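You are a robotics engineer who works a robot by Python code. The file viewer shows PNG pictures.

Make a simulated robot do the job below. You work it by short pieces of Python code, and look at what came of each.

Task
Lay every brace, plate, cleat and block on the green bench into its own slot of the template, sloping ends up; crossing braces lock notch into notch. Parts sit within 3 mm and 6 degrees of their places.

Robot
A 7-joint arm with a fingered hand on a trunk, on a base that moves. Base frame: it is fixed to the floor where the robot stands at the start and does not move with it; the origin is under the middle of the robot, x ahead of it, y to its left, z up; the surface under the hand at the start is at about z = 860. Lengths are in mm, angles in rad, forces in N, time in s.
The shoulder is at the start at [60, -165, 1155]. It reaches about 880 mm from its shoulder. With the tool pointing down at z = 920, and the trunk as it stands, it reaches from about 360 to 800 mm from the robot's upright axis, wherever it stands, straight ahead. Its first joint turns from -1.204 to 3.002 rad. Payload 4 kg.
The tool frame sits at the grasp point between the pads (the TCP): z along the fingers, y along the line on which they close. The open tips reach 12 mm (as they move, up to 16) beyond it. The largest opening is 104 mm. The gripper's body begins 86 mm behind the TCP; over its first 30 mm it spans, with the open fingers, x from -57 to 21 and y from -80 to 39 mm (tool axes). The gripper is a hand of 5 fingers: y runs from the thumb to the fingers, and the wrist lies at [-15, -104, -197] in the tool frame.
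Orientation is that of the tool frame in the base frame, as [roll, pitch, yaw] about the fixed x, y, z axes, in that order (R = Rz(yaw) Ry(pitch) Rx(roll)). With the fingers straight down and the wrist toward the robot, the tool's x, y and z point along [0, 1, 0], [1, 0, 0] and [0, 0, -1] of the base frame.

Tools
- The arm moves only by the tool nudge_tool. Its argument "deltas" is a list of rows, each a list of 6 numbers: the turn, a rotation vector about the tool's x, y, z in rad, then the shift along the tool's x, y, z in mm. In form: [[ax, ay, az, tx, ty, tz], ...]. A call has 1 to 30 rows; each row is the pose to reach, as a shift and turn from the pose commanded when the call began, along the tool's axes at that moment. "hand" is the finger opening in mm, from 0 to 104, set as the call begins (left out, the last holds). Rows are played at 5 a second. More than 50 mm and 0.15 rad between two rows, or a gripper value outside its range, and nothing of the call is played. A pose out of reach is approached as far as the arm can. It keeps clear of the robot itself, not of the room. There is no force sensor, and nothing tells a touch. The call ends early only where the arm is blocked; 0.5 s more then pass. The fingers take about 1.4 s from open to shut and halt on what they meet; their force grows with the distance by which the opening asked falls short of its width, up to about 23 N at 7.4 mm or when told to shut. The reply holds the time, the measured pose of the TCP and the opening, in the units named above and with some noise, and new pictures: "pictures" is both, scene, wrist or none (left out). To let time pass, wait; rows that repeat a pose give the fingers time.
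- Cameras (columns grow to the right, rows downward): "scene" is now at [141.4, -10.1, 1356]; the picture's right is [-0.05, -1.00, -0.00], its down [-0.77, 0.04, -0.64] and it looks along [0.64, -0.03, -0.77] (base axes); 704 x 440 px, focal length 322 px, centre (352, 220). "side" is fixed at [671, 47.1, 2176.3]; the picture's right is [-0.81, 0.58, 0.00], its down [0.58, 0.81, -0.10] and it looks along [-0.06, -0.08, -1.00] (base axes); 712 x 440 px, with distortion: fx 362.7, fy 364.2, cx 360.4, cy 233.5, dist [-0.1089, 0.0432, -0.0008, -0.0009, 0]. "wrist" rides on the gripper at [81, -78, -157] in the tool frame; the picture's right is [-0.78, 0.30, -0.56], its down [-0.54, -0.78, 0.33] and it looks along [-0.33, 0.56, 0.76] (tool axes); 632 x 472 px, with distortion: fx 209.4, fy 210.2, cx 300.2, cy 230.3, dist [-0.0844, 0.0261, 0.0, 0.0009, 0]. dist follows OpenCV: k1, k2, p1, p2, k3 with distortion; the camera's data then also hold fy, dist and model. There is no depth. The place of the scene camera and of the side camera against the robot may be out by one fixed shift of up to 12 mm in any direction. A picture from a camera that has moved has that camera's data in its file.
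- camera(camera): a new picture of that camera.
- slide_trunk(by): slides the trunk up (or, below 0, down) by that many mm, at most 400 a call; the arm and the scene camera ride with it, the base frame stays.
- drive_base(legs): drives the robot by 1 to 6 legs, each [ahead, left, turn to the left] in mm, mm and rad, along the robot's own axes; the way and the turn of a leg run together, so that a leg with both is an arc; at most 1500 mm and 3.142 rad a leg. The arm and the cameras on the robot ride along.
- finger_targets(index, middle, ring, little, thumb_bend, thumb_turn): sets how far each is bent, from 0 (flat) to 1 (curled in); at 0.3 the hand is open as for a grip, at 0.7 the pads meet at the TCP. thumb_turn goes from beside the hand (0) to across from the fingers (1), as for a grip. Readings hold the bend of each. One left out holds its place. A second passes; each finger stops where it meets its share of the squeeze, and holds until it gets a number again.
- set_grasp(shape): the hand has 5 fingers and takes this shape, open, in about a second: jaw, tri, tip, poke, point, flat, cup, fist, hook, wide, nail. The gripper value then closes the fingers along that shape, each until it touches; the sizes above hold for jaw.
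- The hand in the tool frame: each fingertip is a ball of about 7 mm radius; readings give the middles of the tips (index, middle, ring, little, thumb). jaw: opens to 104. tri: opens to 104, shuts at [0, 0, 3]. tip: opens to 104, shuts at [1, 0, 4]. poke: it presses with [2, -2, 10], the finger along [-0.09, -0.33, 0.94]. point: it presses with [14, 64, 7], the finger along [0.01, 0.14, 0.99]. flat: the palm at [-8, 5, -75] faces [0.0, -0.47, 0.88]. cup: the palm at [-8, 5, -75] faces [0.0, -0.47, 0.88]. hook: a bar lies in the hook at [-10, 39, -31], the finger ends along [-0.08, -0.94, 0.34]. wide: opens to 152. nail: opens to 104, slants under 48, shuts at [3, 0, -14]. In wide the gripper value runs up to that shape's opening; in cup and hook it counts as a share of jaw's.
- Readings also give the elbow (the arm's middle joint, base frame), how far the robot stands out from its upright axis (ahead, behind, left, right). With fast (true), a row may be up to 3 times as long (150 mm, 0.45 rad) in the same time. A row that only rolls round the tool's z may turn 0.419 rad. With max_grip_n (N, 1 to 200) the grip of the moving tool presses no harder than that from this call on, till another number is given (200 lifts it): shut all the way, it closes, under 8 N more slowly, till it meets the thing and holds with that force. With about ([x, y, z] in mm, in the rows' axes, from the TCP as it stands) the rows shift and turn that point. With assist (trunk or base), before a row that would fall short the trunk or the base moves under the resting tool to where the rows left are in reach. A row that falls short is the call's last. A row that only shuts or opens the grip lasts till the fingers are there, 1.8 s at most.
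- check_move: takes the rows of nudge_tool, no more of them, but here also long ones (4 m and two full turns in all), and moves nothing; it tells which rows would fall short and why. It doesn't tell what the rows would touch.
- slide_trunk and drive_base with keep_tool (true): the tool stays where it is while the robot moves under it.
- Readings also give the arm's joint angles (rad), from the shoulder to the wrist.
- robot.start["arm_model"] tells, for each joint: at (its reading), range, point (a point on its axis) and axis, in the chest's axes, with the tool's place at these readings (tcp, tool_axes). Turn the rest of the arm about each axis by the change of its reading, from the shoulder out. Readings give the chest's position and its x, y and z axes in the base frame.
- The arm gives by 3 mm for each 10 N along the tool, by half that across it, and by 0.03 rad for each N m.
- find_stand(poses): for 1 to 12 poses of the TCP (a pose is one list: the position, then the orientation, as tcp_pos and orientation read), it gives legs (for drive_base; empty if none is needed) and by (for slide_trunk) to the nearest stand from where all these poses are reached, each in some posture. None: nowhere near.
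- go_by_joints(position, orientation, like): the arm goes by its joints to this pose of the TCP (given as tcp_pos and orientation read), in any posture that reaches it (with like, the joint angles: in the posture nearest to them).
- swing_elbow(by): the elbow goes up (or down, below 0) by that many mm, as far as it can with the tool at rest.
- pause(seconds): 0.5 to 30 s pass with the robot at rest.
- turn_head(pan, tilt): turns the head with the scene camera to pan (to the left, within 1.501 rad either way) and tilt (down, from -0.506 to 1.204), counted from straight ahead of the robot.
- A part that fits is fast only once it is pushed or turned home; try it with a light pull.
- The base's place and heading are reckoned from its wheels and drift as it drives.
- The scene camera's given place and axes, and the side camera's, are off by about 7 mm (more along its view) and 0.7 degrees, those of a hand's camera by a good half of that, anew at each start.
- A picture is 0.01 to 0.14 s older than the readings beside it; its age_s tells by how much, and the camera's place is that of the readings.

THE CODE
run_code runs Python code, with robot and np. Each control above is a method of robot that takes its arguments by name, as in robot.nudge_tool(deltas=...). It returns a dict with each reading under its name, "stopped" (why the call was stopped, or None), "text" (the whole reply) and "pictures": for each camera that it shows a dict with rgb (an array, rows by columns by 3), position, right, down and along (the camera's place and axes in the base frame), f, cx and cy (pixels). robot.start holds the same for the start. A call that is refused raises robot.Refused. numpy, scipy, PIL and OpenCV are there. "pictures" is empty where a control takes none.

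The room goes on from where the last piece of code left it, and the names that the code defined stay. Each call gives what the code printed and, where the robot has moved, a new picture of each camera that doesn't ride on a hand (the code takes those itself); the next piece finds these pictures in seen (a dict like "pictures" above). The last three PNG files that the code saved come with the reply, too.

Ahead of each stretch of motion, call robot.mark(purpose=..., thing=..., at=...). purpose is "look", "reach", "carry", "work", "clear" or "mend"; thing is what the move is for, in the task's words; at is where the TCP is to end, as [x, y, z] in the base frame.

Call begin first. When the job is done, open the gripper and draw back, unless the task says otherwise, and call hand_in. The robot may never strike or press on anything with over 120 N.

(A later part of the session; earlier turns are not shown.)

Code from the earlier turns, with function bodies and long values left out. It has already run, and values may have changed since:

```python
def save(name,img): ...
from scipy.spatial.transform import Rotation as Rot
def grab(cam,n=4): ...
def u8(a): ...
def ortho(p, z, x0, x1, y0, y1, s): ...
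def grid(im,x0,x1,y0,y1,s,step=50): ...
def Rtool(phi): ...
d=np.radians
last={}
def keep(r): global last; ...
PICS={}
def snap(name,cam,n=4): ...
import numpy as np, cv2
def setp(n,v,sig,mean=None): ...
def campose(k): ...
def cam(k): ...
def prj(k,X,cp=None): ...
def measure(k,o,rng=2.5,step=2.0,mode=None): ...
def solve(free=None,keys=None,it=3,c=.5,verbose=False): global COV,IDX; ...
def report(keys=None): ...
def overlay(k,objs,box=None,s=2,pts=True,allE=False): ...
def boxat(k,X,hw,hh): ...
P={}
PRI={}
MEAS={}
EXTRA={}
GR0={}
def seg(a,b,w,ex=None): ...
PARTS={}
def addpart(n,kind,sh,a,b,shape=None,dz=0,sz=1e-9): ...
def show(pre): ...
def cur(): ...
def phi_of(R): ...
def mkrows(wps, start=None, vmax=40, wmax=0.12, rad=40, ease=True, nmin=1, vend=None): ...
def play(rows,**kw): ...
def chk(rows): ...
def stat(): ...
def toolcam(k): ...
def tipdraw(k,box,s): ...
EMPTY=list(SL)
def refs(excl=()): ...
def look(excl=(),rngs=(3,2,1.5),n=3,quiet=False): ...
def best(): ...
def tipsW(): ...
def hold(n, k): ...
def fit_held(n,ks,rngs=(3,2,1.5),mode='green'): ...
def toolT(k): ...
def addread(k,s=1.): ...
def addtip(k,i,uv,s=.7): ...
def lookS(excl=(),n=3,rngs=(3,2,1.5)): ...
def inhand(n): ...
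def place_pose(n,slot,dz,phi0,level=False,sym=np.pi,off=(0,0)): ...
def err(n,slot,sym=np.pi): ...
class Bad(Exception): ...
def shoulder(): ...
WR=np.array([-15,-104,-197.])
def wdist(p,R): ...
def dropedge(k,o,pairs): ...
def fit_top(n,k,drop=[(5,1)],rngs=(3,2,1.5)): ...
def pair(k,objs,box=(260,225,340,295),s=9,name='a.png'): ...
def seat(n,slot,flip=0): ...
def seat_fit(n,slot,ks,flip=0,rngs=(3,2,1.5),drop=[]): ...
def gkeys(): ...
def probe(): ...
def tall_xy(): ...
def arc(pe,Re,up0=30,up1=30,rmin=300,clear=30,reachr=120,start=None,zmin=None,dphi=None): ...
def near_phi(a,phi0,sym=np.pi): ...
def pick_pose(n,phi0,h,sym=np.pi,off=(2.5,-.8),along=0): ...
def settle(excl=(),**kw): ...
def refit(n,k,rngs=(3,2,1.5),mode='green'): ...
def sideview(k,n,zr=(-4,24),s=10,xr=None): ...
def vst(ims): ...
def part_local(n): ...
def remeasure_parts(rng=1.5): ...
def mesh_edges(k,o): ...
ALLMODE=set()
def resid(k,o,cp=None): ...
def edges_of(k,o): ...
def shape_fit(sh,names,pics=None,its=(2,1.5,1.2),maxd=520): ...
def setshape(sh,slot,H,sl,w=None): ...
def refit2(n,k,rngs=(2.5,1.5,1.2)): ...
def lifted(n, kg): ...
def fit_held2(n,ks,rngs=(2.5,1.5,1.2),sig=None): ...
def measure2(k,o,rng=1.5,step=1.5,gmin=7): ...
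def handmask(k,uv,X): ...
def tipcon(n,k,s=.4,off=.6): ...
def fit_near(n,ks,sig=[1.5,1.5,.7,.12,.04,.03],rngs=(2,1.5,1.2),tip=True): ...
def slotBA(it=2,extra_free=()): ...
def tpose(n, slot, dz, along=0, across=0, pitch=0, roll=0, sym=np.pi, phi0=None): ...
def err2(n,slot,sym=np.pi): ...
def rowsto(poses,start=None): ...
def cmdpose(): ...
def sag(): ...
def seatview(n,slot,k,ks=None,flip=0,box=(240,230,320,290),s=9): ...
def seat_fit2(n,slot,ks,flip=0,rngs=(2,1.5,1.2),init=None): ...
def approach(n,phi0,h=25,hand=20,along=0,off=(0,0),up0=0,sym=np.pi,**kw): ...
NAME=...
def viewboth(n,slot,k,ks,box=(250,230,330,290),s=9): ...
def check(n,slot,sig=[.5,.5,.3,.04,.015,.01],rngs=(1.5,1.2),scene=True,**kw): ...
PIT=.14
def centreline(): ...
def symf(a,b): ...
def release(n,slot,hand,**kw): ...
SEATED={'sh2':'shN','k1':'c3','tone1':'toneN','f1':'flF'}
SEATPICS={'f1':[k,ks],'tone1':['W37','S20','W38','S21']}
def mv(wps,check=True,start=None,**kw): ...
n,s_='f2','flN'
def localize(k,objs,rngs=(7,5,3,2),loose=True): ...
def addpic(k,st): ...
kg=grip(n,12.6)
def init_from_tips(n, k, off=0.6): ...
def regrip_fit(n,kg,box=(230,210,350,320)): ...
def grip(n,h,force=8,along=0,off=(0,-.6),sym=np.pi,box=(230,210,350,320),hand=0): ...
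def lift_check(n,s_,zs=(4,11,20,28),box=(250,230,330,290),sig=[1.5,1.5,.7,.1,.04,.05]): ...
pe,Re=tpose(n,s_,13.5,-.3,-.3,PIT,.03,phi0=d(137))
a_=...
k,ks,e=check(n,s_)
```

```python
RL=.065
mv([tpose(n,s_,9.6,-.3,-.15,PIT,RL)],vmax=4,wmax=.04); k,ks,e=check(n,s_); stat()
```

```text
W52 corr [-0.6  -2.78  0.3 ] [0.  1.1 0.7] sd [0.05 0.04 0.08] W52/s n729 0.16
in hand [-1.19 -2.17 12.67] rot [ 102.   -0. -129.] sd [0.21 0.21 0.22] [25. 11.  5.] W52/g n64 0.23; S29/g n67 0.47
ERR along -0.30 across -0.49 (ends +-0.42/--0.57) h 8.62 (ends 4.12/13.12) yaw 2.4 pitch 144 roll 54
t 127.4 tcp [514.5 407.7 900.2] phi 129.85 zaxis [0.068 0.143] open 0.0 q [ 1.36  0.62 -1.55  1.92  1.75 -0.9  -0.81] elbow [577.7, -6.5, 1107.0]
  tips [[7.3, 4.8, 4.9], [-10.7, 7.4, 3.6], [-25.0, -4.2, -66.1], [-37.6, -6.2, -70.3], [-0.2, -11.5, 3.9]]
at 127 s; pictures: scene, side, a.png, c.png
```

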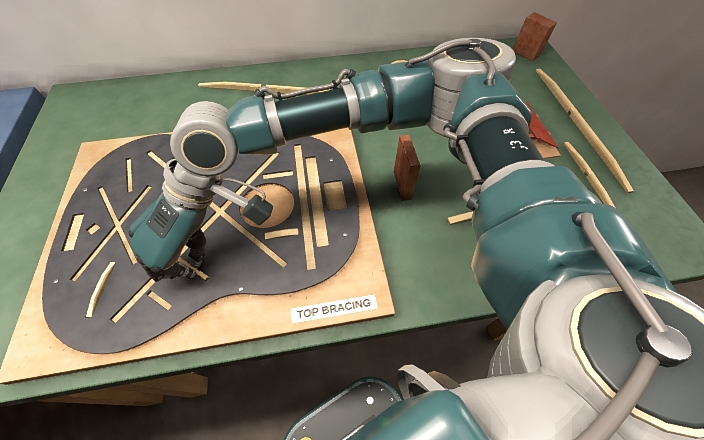

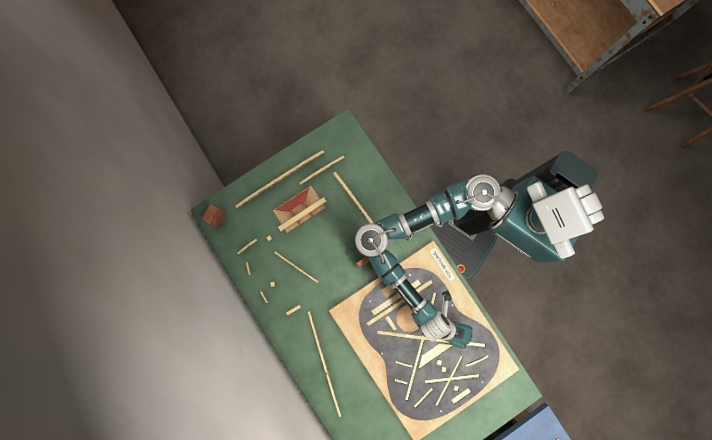

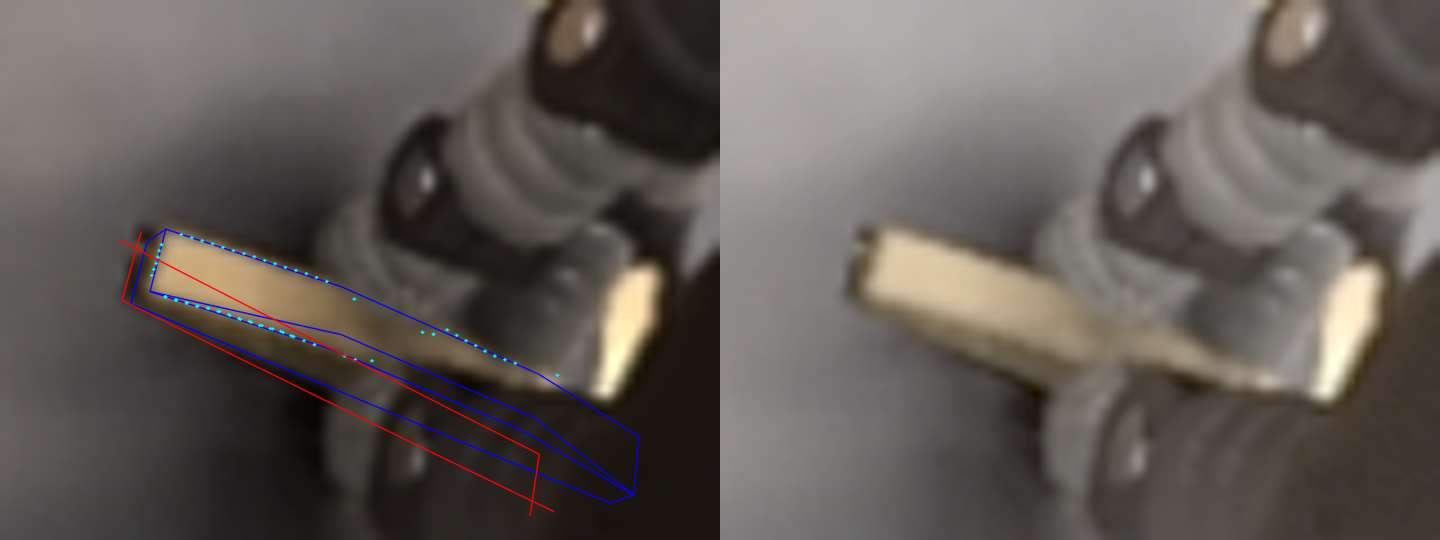

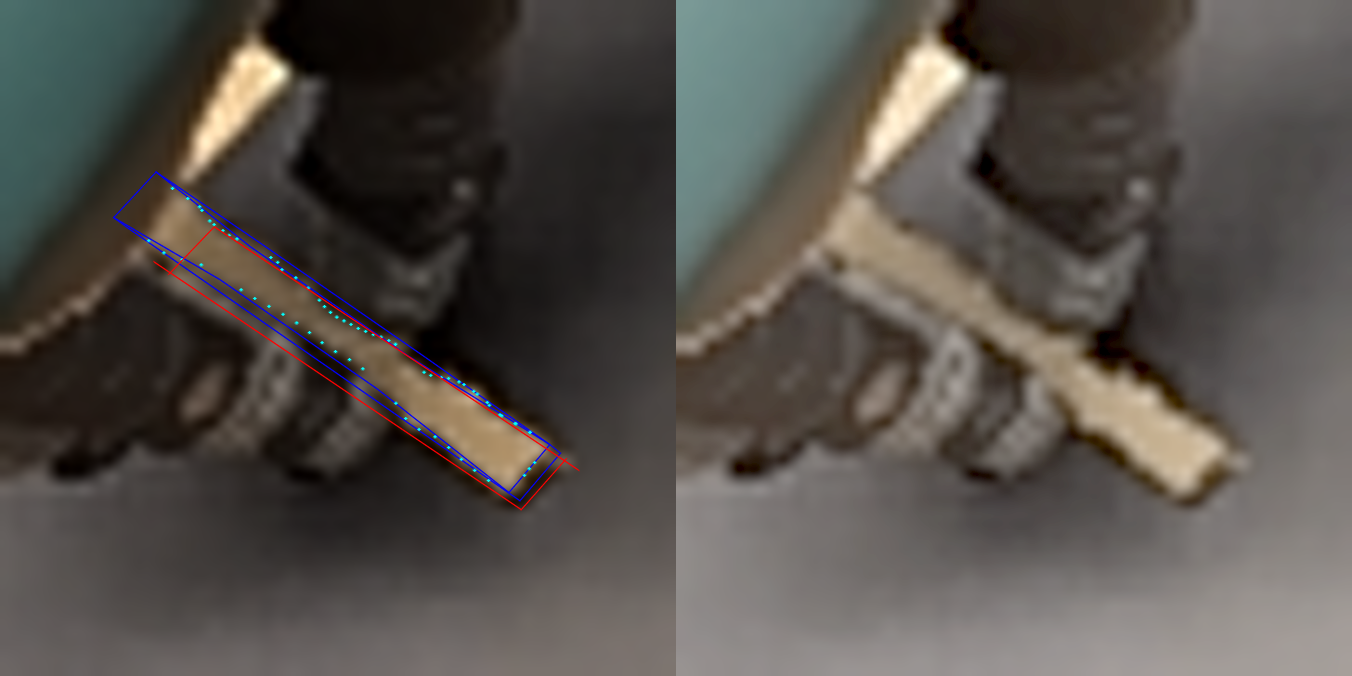

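```python
play(rowsto([tpose(n,s_,8.4,-.35,-.15,PIT,.054),tpose(n,s_,7.3,-.35,-.15,PIT,.054),tpose(n,s_,6.4,-.1,-.15,PIT,.054),tpose(n,s_,6.3,.6,-.15,PIT,.054)]))
k,ks,e=check(n,s_,sig=[.5,.5,.3,.04,.04,.015]); print(sag())
```

```text
W53 corr [-1.26 -2.34 -0.73] [ 0.1 -0.4 -1. ] sd [0.05 0.04 0.08] W53/s n732 0.17
in hand [-1.46 -2.08 12.8 ] rot [ 105.    2. -131.] sd [0.24 0.21 0.23] [25. 15.  6.] W53/g n61 0.21; S30/g n64 0.61
ERR along 0.17 across -0.22 (ends +-0.42/--0.03) h 7.30 (ends 3.09/11.51) yaw -6.3 pitch 135 roll 58
[ 0.728  0.038 -0.36 ]
at 129 s; pictures: scene, side, a.png, c.png
```

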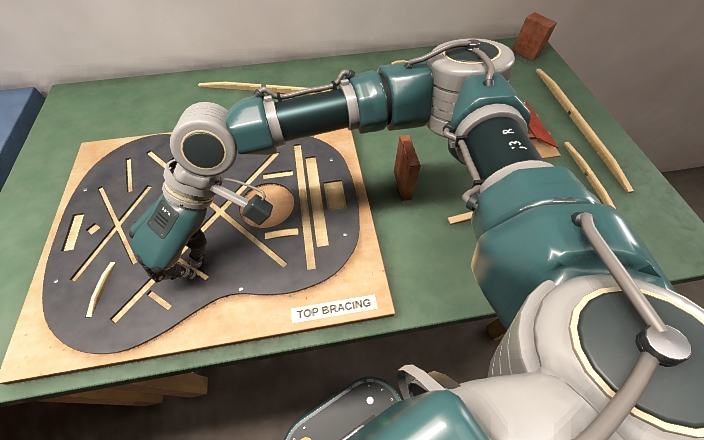

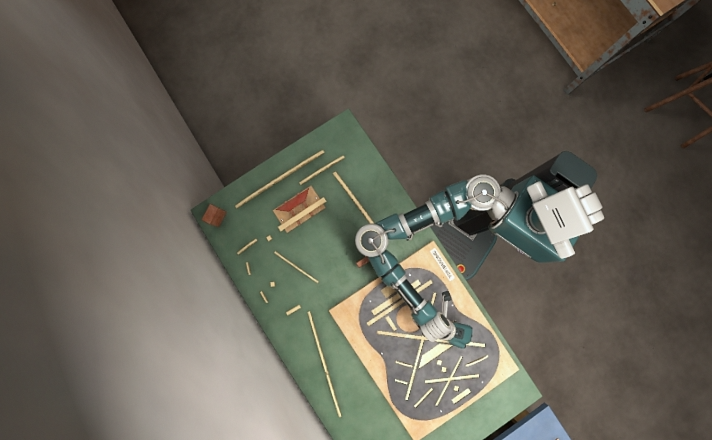

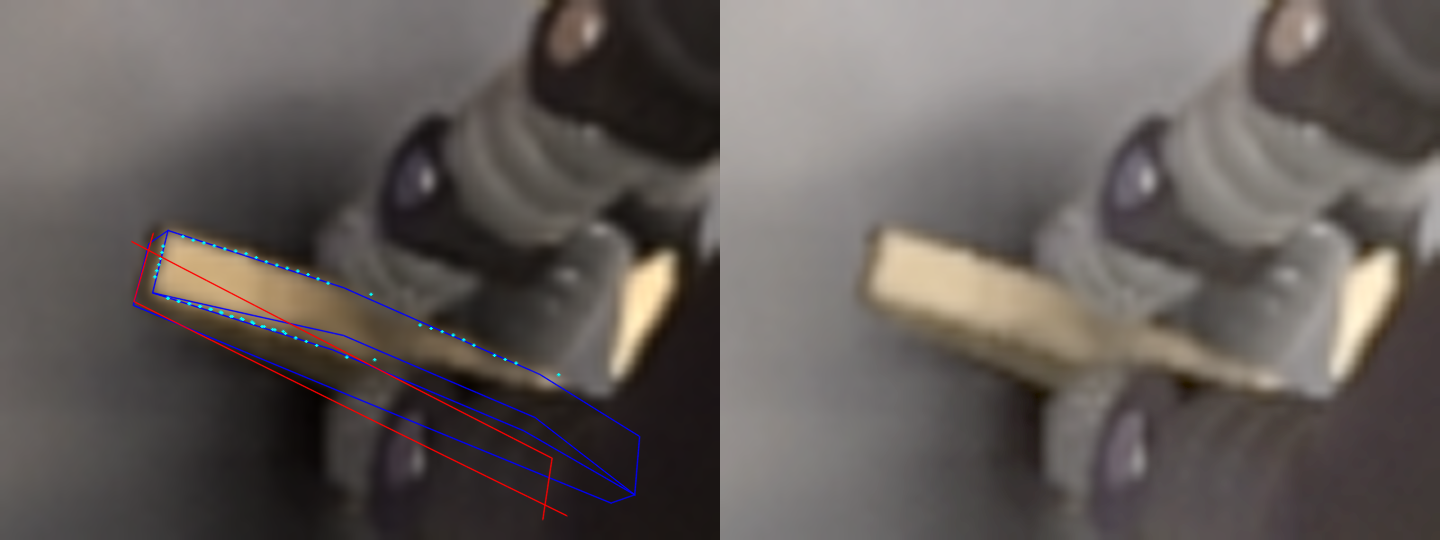

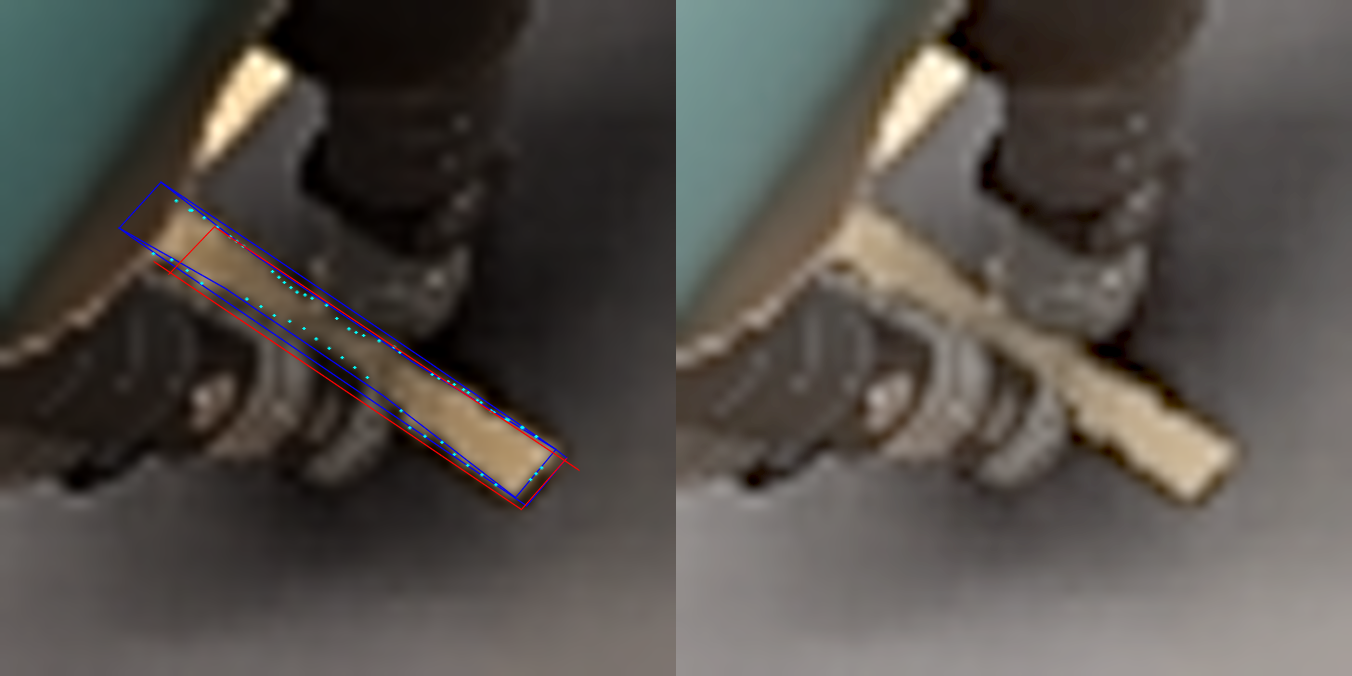

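```python
play(rowsto([tpose(n,s_,6.6,.3,-.15,.14,.058)]))
k,ks=release(n,s_,10,box=(250,230,330,290))
```

```text
t 130.8 tcp [513.  406.3 899.2] phi 129.75 zaxis [0.065 0.137] open 9.8 q [ 1.35  0.62 -1.55  1.92  1.74 -0.9  -0.8 ] elbow [578.3, -10.1, 1106.1]
  tips [[9.0, 9.9, 3.8], [-9.0, 11.8, 4.9], [-25.0, -4.2, -66.1], [-37.6, -6.2, -70.3], [-0.4, -12.5, 2.1]]
W54 corr [ 1.05 -2.12 -0.54] [-1.  -0.2 -0.7] sd [0.05 0.04 0.08] W54/s n692 0.16
SEAT f2 along -0.13 across -0.04 dz 0.24 (ends 0.58 -0.10) yaw -2 roll 34 sd dz 0.30 end 0.46 W54/p n69 0.20; S31/p n66 0.31
at 131 s; pictures: scene, side, a.png, c.png
```

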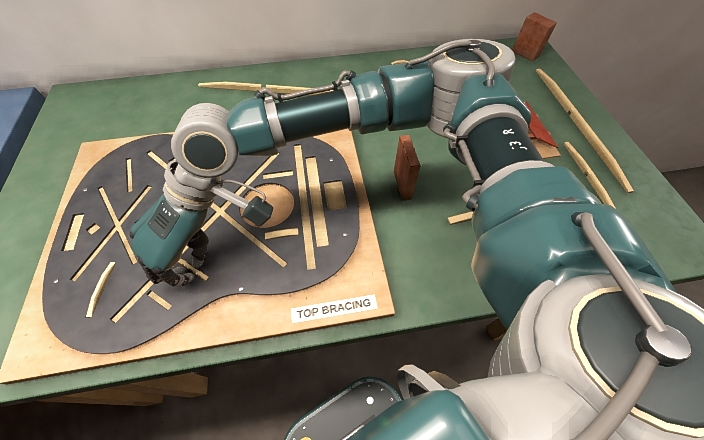

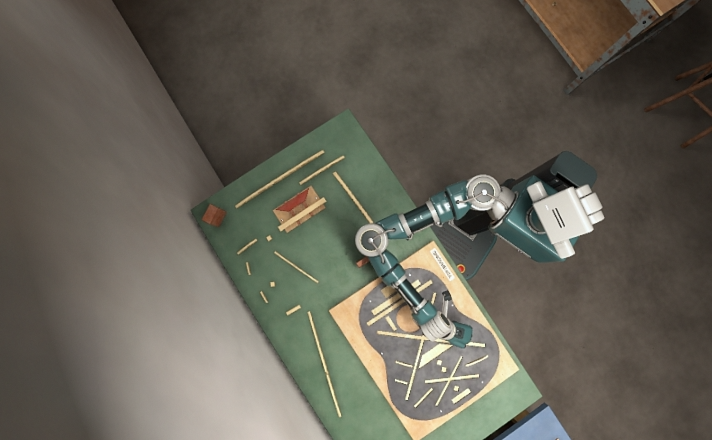

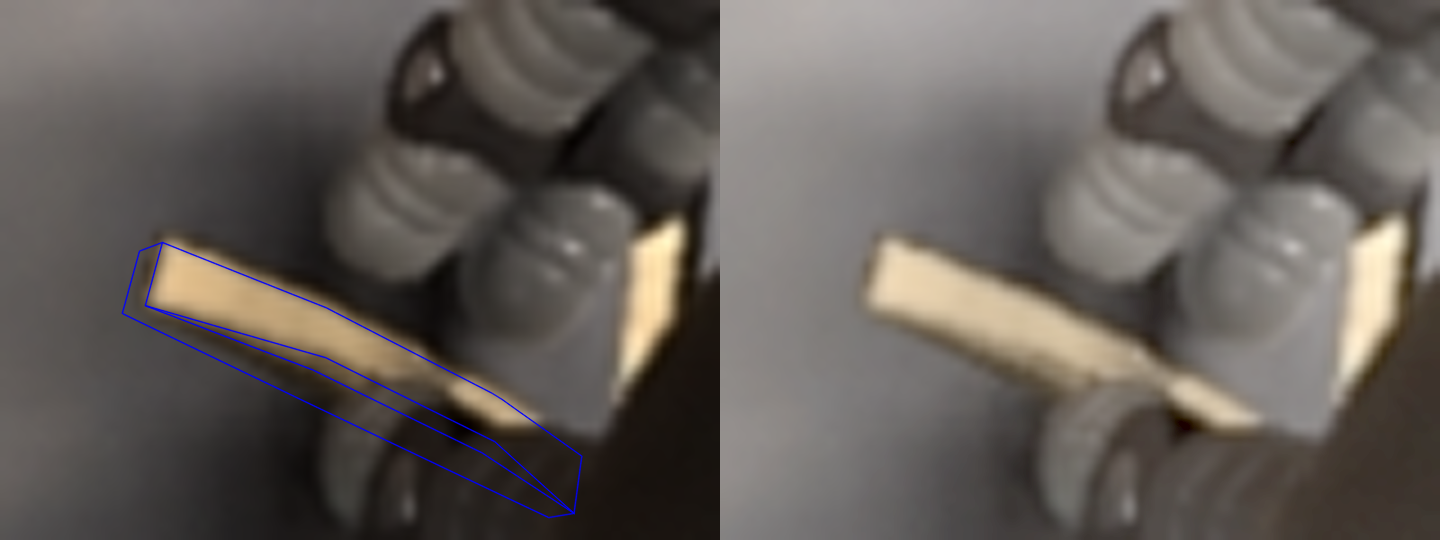

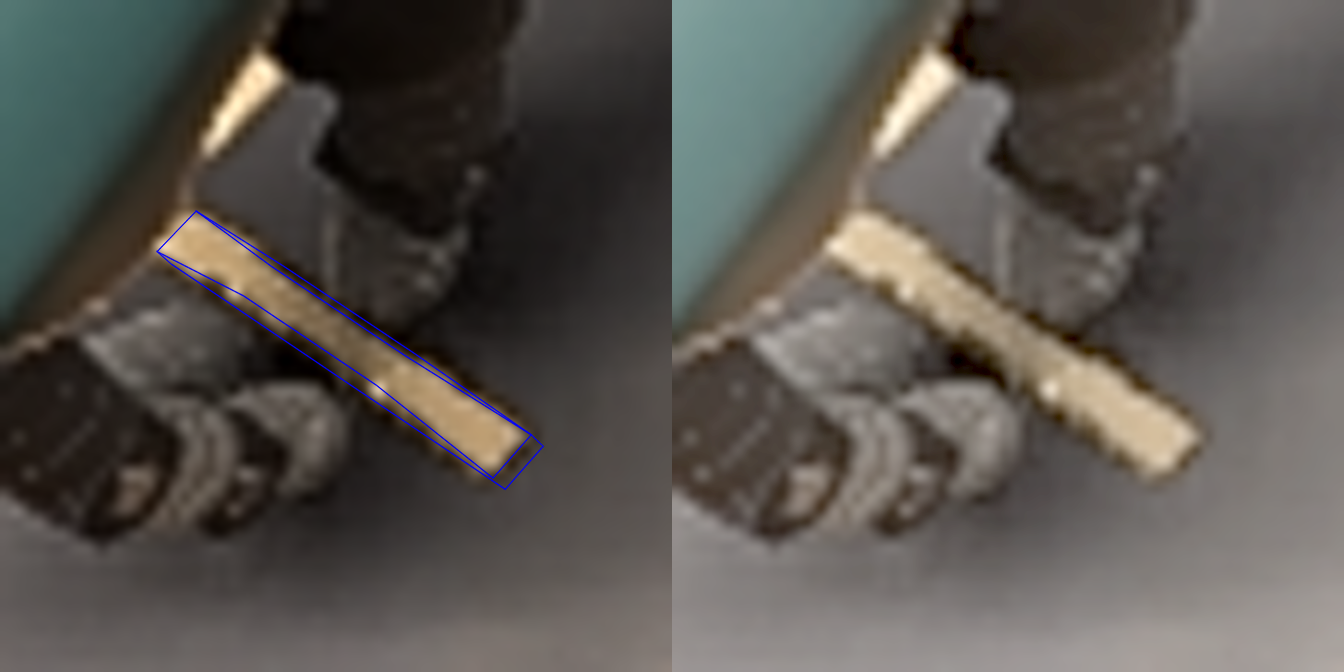

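```python
def done(n,slot,pics): EMPTY.remove(slot); SEATED[n]=slot; SEATPICS[n]=list(pics)
done(n,s_,[k,ks])
robot.mark(purpose='clear',thing=NAME[n],at=list(best()[0]+[0,0,90]))
keep(robot.slide_trunk(by=90)); stat(); print(last['chest position']); k=look()
PARTS['rack']=('box','rack'); setp('h_rack',[170,102,3],[5,5,2]); setp('o_rack',[721,-271,-.035,0,0,0],[5,5,.05,1e-9,1e-9,1e-9]); O=('p','rack')
kk_=['S0','W0','W1','W2','S3','W3','W5','W8','W39','W29']
for rng in(4,3,2,1.5):
    for k_ in kk_: measure(k_,O,rng)
    solve(free=['o_rack','h_rack'],keys=[(k_,O) for k_ in kk_],c=max(.35,rng/4))
show(('o_rack','h_rack'))
for k_ in kk_: MEAS.pop((k_,O),None)
B=(610,840,-340,-200,4)
save('a.png',np.hstack([grid(ortho(cam(k_),P['bz'][0]+12,*B),*B,step=20) for k_ in('W0','W1')]))
```

```text
t 133.0 tcp [514.7 407.5 988.1] phi 129.71 zaxis [0.064 0.139] open 9.9 q [ 1.36  0.62 -1.56  1.92  1.75 -0.89 -0.8 ] elbow [579.8, -8.6, 1199.7]
  tips [[8.5, 11.3, 2.9], [-8.1, 12.1, 4.4], [-24.4, -7.5, -56.4], [-36.3, -7.2, -62.6], [0.1, -12.7, 3.2]]
[143.1, 201.3, 1258.7]
W55 corr [-0.5  -2.77 -0.46] [-2.3  1.3  2.1] sd [0.08 0.07 0.07] W55/s n902 0.14
h_rack [168.209 103.047   4.571] +- [0.33 0.29 0.29]
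o_rack [ 719.579 -275.359   -0.035    0.       0.       0.   ] +- [0.15 0.15 0.   0.   0.   0.  ]
at 133 s; pictures: scene, side, a.png
```

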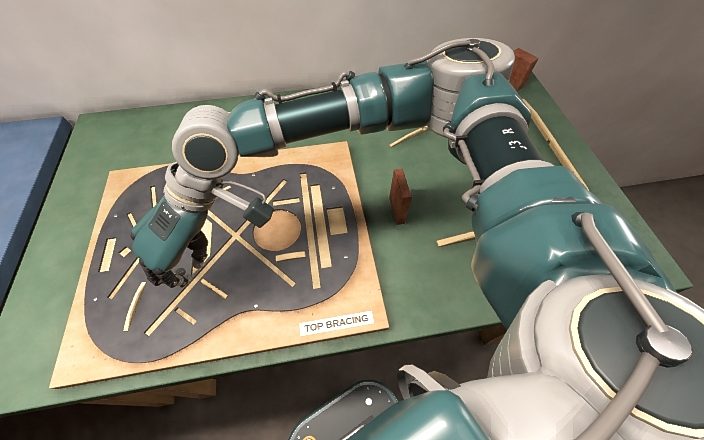

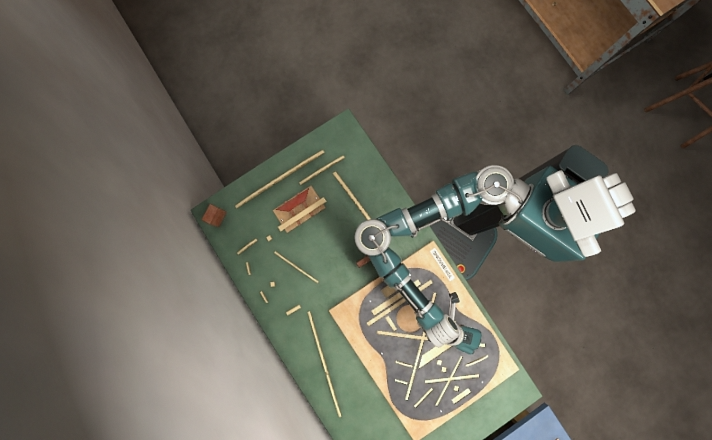

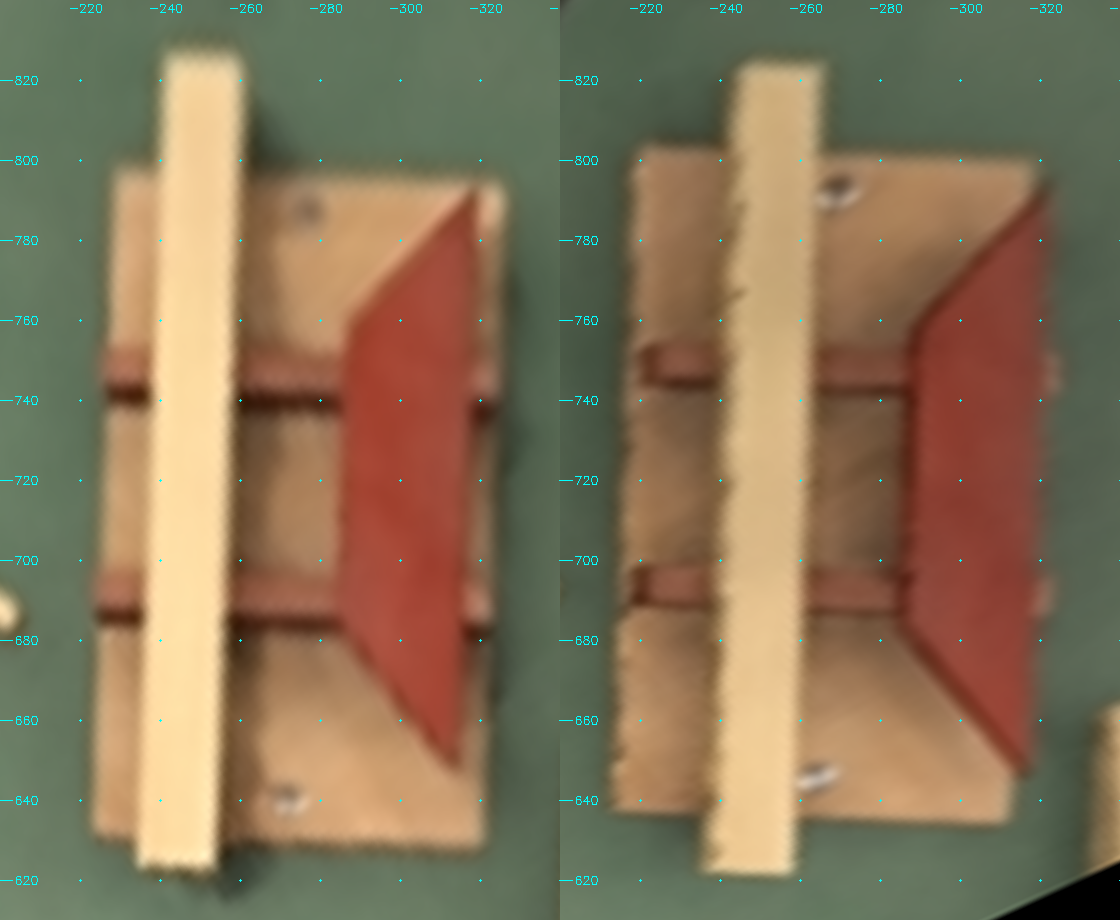

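```python
import inspect, types
names=[k for k,v in globals().items() if isinstance(v,types.FunctionType)]
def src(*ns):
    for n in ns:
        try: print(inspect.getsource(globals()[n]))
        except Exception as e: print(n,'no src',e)
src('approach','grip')
print([k for k in names][:60])
```

```text
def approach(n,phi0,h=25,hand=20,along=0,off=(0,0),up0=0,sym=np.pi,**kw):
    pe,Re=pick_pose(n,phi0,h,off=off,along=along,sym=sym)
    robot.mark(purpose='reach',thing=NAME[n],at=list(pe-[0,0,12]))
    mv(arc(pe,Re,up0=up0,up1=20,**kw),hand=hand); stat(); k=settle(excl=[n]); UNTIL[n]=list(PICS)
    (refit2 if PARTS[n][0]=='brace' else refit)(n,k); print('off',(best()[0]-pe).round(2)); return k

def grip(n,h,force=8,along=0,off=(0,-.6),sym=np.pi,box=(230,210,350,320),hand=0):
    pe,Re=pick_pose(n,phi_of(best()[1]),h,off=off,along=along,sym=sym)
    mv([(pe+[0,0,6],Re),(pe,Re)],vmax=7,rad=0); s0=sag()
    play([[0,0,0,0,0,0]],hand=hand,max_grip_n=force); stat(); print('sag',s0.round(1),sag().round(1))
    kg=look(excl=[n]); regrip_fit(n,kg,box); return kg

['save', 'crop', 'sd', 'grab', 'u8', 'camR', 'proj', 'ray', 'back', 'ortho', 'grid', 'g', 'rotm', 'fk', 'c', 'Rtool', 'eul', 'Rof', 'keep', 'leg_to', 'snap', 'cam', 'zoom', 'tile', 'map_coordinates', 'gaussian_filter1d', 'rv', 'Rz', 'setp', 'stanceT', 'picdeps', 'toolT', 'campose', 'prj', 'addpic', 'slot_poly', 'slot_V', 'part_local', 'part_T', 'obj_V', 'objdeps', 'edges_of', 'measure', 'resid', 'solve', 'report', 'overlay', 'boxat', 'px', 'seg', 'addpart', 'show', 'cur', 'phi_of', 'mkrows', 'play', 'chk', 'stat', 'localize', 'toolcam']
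at 133 s; pictures: none, as the robot has not moved
```

```python
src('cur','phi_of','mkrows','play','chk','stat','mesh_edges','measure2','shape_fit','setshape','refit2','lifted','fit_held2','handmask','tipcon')
print(last)
a=grab('scene',2); b=grab('side',2)
save('a.png',cv2.resize(u8(a['rgb']),None,fx=2,fy=2,interpolation=cv2.INTER_CUBIC)); save('b.png',cv2.resize(u8(b['rgb']),None,fx=2,fy=2,interpolation=cv2.INTER_CUBIC))
```

```text
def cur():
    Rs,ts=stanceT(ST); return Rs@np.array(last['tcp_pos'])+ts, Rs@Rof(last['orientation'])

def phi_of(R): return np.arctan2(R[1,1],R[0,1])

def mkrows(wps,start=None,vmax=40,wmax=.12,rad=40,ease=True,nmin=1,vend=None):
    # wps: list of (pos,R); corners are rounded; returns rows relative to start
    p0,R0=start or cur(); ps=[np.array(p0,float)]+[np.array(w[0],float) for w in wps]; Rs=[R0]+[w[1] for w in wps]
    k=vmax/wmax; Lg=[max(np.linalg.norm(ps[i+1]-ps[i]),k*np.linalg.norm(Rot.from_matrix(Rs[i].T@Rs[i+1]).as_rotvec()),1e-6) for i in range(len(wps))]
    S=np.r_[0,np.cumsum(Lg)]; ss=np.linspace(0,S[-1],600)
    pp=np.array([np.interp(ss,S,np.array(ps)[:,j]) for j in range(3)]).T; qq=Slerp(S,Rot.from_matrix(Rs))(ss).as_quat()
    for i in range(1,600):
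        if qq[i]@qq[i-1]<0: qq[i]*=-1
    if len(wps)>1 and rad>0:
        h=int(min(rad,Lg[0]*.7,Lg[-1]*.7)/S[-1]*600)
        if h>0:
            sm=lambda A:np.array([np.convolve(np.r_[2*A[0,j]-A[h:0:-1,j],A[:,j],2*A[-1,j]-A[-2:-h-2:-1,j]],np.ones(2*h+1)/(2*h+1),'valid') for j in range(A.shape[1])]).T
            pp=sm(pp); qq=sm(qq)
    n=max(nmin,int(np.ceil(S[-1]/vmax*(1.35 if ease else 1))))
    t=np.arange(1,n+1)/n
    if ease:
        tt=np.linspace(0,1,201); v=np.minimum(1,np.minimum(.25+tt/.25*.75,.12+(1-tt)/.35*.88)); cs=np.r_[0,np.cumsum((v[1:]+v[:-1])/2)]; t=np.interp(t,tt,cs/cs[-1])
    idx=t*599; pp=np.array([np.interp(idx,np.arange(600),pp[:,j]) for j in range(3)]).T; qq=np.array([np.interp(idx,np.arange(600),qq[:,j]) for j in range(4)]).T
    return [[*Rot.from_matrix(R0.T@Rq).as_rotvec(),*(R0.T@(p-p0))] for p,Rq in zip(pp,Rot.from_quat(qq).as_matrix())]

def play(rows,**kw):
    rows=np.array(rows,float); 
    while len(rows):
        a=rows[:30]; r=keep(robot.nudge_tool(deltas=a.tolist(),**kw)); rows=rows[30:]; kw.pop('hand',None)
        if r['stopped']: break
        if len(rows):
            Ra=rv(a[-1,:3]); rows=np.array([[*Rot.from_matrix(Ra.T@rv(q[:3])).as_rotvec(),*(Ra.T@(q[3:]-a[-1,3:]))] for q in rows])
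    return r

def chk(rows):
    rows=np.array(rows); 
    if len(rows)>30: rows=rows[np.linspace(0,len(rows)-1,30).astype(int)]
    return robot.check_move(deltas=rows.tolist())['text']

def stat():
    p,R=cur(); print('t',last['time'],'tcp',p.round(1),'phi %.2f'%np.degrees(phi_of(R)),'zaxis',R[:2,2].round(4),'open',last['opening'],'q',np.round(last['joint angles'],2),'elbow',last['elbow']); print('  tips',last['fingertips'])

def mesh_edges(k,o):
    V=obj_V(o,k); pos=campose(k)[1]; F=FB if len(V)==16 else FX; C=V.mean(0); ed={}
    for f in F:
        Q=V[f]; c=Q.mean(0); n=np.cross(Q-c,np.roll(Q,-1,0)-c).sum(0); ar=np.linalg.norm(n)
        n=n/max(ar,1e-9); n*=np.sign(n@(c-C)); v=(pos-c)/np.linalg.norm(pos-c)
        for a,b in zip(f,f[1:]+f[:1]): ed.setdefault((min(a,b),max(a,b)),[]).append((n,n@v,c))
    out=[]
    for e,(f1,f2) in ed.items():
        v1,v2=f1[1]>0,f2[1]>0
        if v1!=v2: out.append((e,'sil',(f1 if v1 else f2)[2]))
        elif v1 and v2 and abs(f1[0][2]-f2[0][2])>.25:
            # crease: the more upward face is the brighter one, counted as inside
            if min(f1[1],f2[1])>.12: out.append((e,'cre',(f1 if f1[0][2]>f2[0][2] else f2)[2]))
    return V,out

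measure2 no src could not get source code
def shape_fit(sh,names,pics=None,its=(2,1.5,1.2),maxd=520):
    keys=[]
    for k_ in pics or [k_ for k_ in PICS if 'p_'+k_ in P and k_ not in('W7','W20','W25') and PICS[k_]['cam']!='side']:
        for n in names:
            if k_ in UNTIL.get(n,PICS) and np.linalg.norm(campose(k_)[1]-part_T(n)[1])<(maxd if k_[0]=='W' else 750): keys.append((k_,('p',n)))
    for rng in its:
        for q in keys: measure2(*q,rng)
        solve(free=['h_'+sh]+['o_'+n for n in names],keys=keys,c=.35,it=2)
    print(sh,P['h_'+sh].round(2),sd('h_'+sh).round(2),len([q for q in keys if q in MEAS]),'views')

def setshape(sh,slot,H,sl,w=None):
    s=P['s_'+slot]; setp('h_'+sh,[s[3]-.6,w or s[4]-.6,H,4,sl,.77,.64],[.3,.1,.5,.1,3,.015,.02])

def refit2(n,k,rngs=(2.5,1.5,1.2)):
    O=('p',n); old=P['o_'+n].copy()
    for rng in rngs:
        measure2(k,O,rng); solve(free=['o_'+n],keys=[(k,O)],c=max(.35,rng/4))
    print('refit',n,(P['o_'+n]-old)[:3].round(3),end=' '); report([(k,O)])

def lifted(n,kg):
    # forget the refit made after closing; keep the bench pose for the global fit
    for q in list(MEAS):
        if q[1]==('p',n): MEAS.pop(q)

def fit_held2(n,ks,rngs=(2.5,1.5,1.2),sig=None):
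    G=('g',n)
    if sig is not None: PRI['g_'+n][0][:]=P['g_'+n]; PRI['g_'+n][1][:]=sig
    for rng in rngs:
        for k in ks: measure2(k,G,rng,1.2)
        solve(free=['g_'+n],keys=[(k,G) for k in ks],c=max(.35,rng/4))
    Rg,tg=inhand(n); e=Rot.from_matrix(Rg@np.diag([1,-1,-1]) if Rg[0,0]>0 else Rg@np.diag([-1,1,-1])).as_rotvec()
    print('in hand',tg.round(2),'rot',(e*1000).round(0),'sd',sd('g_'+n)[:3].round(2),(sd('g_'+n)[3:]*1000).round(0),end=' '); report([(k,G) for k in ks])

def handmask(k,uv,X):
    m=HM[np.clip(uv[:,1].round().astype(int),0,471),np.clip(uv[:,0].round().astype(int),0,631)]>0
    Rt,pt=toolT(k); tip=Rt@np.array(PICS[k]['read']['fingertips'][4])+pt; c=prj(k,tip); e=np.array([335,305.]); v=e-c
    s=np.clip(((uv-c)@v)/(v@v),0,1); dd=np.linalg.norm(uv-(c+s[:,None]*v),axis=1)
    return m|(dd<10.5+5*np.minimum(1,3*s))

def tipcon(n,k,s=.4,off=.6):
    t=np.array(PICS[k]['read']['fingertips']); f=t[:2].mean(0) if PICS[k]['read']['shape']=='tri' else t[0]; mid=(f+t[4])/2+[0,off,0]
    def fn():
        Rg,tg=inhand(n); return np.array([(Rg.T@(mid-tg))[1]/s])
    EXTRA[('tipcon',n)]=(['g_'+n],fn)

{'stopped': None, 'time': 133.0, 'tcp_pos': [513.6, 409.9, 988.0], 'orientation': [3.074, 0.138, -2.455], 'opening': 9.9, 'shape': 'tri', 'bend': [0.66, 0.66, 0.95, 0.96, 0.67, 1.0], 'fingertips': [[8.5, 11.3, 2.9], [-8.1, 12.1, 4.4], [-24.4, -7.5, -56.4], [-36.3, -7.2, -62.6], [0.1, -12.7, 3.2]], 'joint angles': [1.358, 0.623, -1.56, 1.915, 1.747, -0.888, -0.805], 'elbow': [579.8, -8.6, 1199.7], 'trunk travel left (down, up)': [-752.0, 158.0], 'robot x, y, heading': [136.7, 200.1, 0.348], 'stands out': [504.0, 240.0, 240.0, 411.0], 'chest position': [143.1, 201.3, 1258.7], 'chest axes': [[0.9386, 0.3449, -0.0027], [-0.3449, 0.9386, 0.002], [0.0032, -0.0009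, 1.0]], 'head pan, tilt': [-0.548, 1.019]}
at 133 s; pictures: a.png, b.png
```

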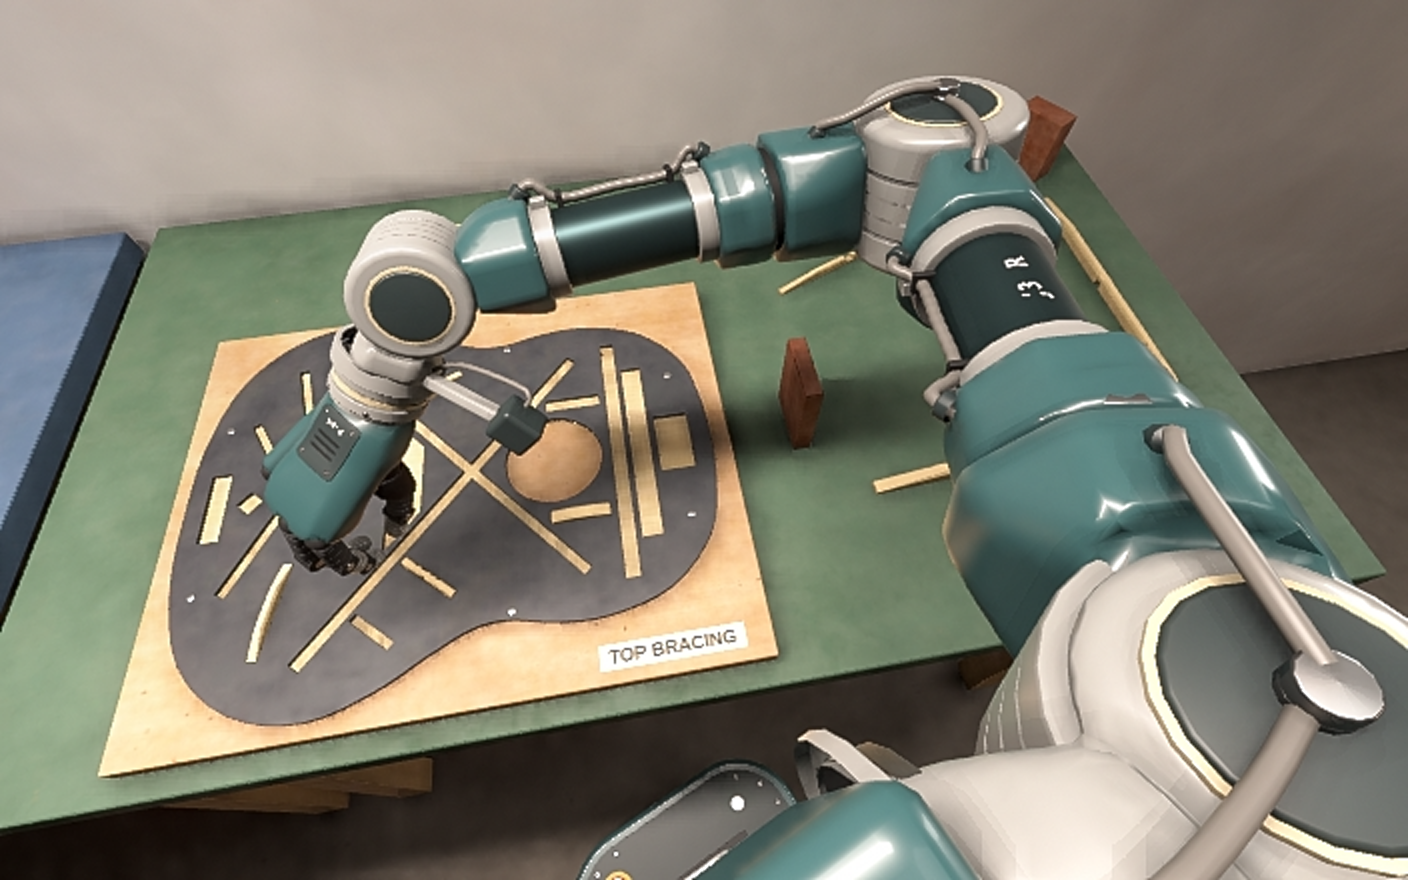

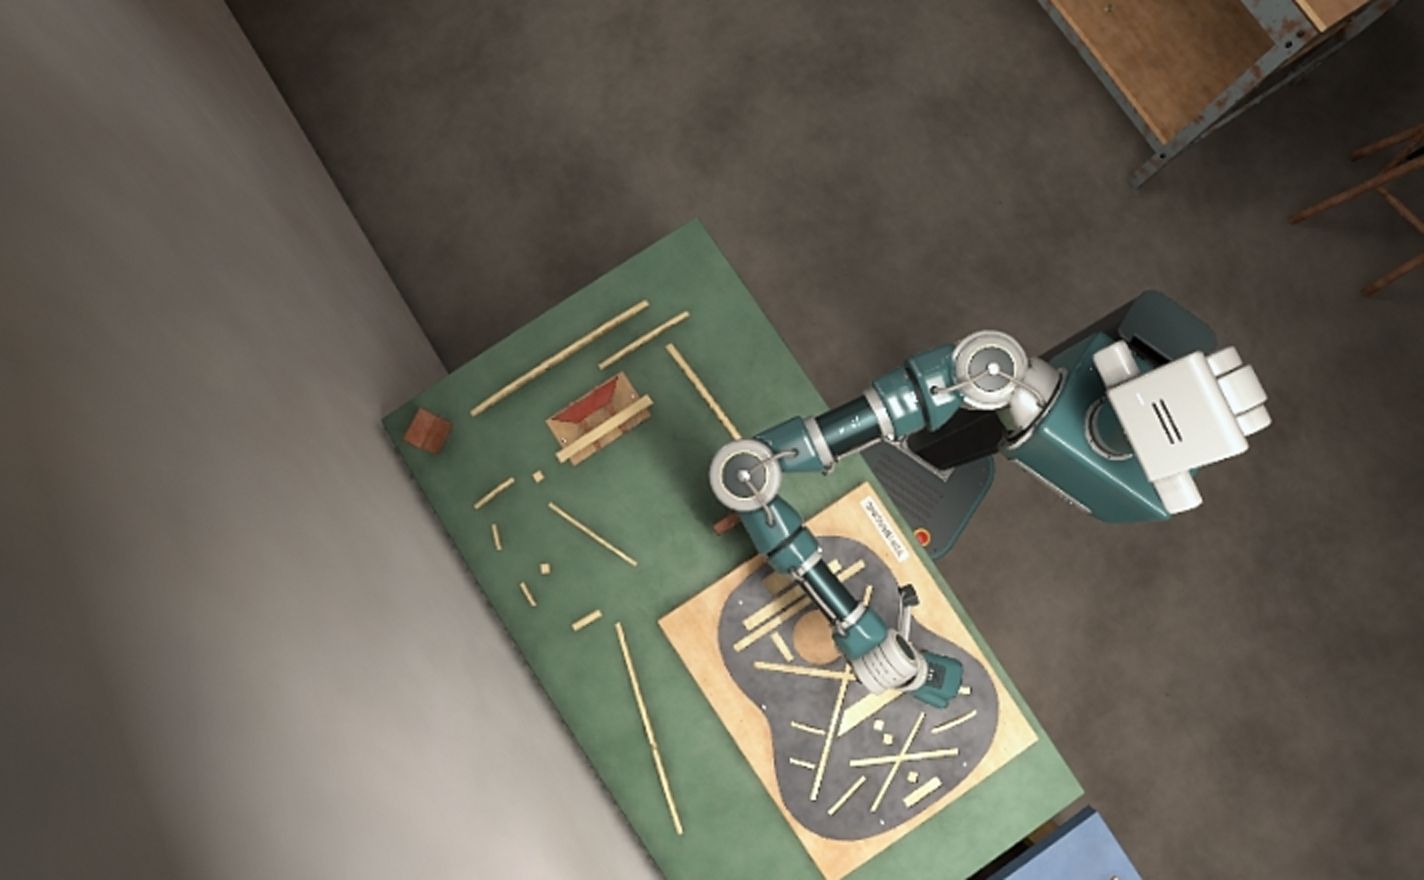

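```python
k=look()
def tryp(wps,start=None):
    rows=mkrows(wps,start=start or best()); return len(rows),chk(rows)[:330]
for ph in (88,-92):
    pe,Re=pick_pose('pops',d(ph),25,off=(0,0)); print(ph,pe.round(1),round(wdist(pe,Re)))
    for dp in ([None] if ph>0 else [d(-222)]):
        w=arc(pe,Re,up0=0,up1=20,dphi=dp); print(tryp(w))
for ph in (88,-92):
    pe=np.array([617.5,194,900]); Re=Rtool(d(ph)); print(ph,round(wdist(pe,Re)),tryp(arc(pe,Re,up0=0,up1=20,dphi=None if ph>0 else d(-222))))
X=[720,-275,872]
for kk in ['W8','W3','S3']:
    print(kk,prj(kk,np.array(X,float)), np.linalg.norm(campose(kk)[1]-X))
```

```text
W56 corr [-0.49 -2.76 -0.45] [-2.4  1.3  2.1] sd [0.07 0.07 0.07] W56/s n914 0.15
88 [ 721.8 -248.1  897.1] 660
(25, 'every row is in reach\nfingertips at the last pose, as now bent (base frame): [[717.0, -230.0, 893.0], [733.0, -231.0, 893.0], [749.0, -250.0, 953.0], [760.0, -252.0, 960.0], [724.0, -255.0, 894.0]]')
-92 [ 721.8 -248.1  897.1] 530
(45, 'would fall short: row 22, 23, 24, 25, 26, 27, 28, 29, 30 (row 22: the arm is stretched; short by 12.0 mm and 3.211 rad; another posture of the arm reaches the last pose; with assist the robot looks for a place from which the rows are in reach)\nfingertips at the last pose, as now bent (base frame): [[732.0, -255.0, 893.0], [716.0')
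88 410 (11, 'every row is in reach\nfingertips at the last pose, as now bent (base frame): [[610.0, 212.0, 897.0], [626.0, 211.0, 897.0], [642.0, 191.0, 957.0], [653.0, 190.0, 963.0], [617.0, 186.0, 898.0]]')
-92 451 (45, 'would fall short: row 22, 23, 24, 25, 26, 27, 28, 29, 30 (row 22: joint 6, 7 at its end (1 is at the shoulder); short by 2.0 mm and 1.117 rad; another posture of the arm reaches the last pose; with assist the robot looks for a place from which the rows are in reach)\nfingertips at the last pose, as now bent (base frame): [[625.0,')
W8 [332.782 168.068] 329.53488401118165
W3 [334.348 173.647] 340.9545480925466
S3 [525.008 120.687] 808.7184460086073
at 133 s; pictures: scene, side
```

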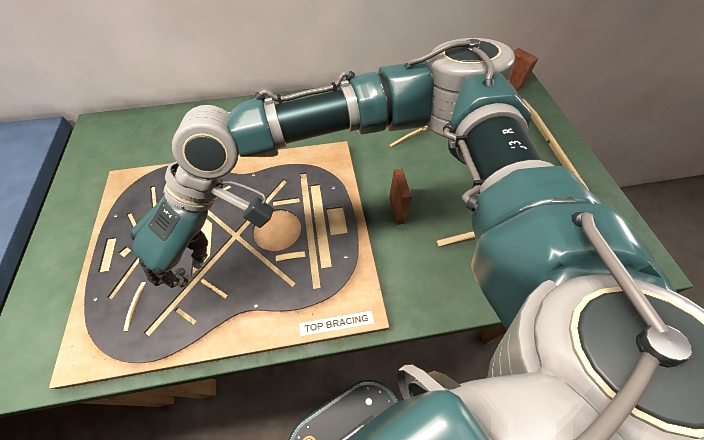

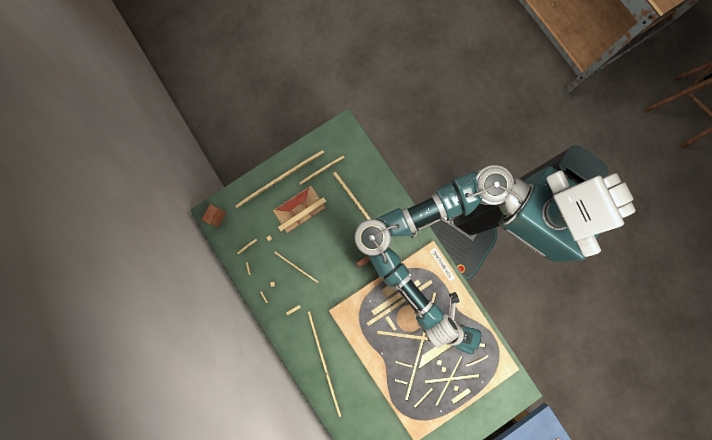

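```python
am=robot.start['arm_model']
J=am['joints'] if 'joints' in am else am
for j in J: print(j)
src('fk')
pe,Re=pick_pose('pops',d(88),7,off=(0,0))
for dy in (0,-10,-20,-30,-40):
    print(dy,round(wdist(pe+[0,dy,0],Re)),tryp(arc(pe+[0,dy,0],Re,up0=0,up1=20))[1][:150])
print(shoulder(),WR)
```

```text
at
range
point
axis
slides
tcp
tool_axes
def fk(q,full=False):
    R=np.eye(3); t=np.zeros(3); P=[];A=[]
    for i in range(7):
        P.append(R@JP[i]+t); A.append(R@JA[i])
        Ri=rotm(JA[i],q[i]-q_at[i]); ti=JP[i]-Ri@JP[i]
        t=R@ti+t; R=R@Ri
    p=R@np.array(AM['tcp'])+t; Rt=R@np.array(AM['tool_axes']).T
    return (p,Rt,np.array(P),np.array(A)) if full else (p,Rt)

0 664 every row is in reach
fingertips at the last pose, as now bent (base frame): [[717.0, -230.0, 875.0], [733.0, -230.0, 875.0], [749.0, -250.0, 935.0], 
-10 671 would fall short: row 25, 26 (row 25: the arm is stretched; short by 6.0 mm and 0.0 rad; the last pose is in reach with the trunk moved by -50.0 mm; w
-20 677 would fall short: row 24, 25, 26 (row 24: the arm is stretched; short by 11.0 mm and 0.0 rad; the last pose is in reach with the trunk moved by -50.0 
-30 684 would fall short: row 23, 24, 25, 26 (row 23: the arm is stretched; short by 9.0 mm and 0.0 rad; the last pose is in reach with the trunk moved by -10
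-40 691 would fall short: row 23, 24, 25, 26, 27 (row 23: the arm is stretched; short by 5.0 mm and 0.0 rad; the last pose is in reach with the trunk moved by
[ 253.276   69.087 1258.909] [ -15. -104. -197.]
at 133 s; pictures: scene, side
```

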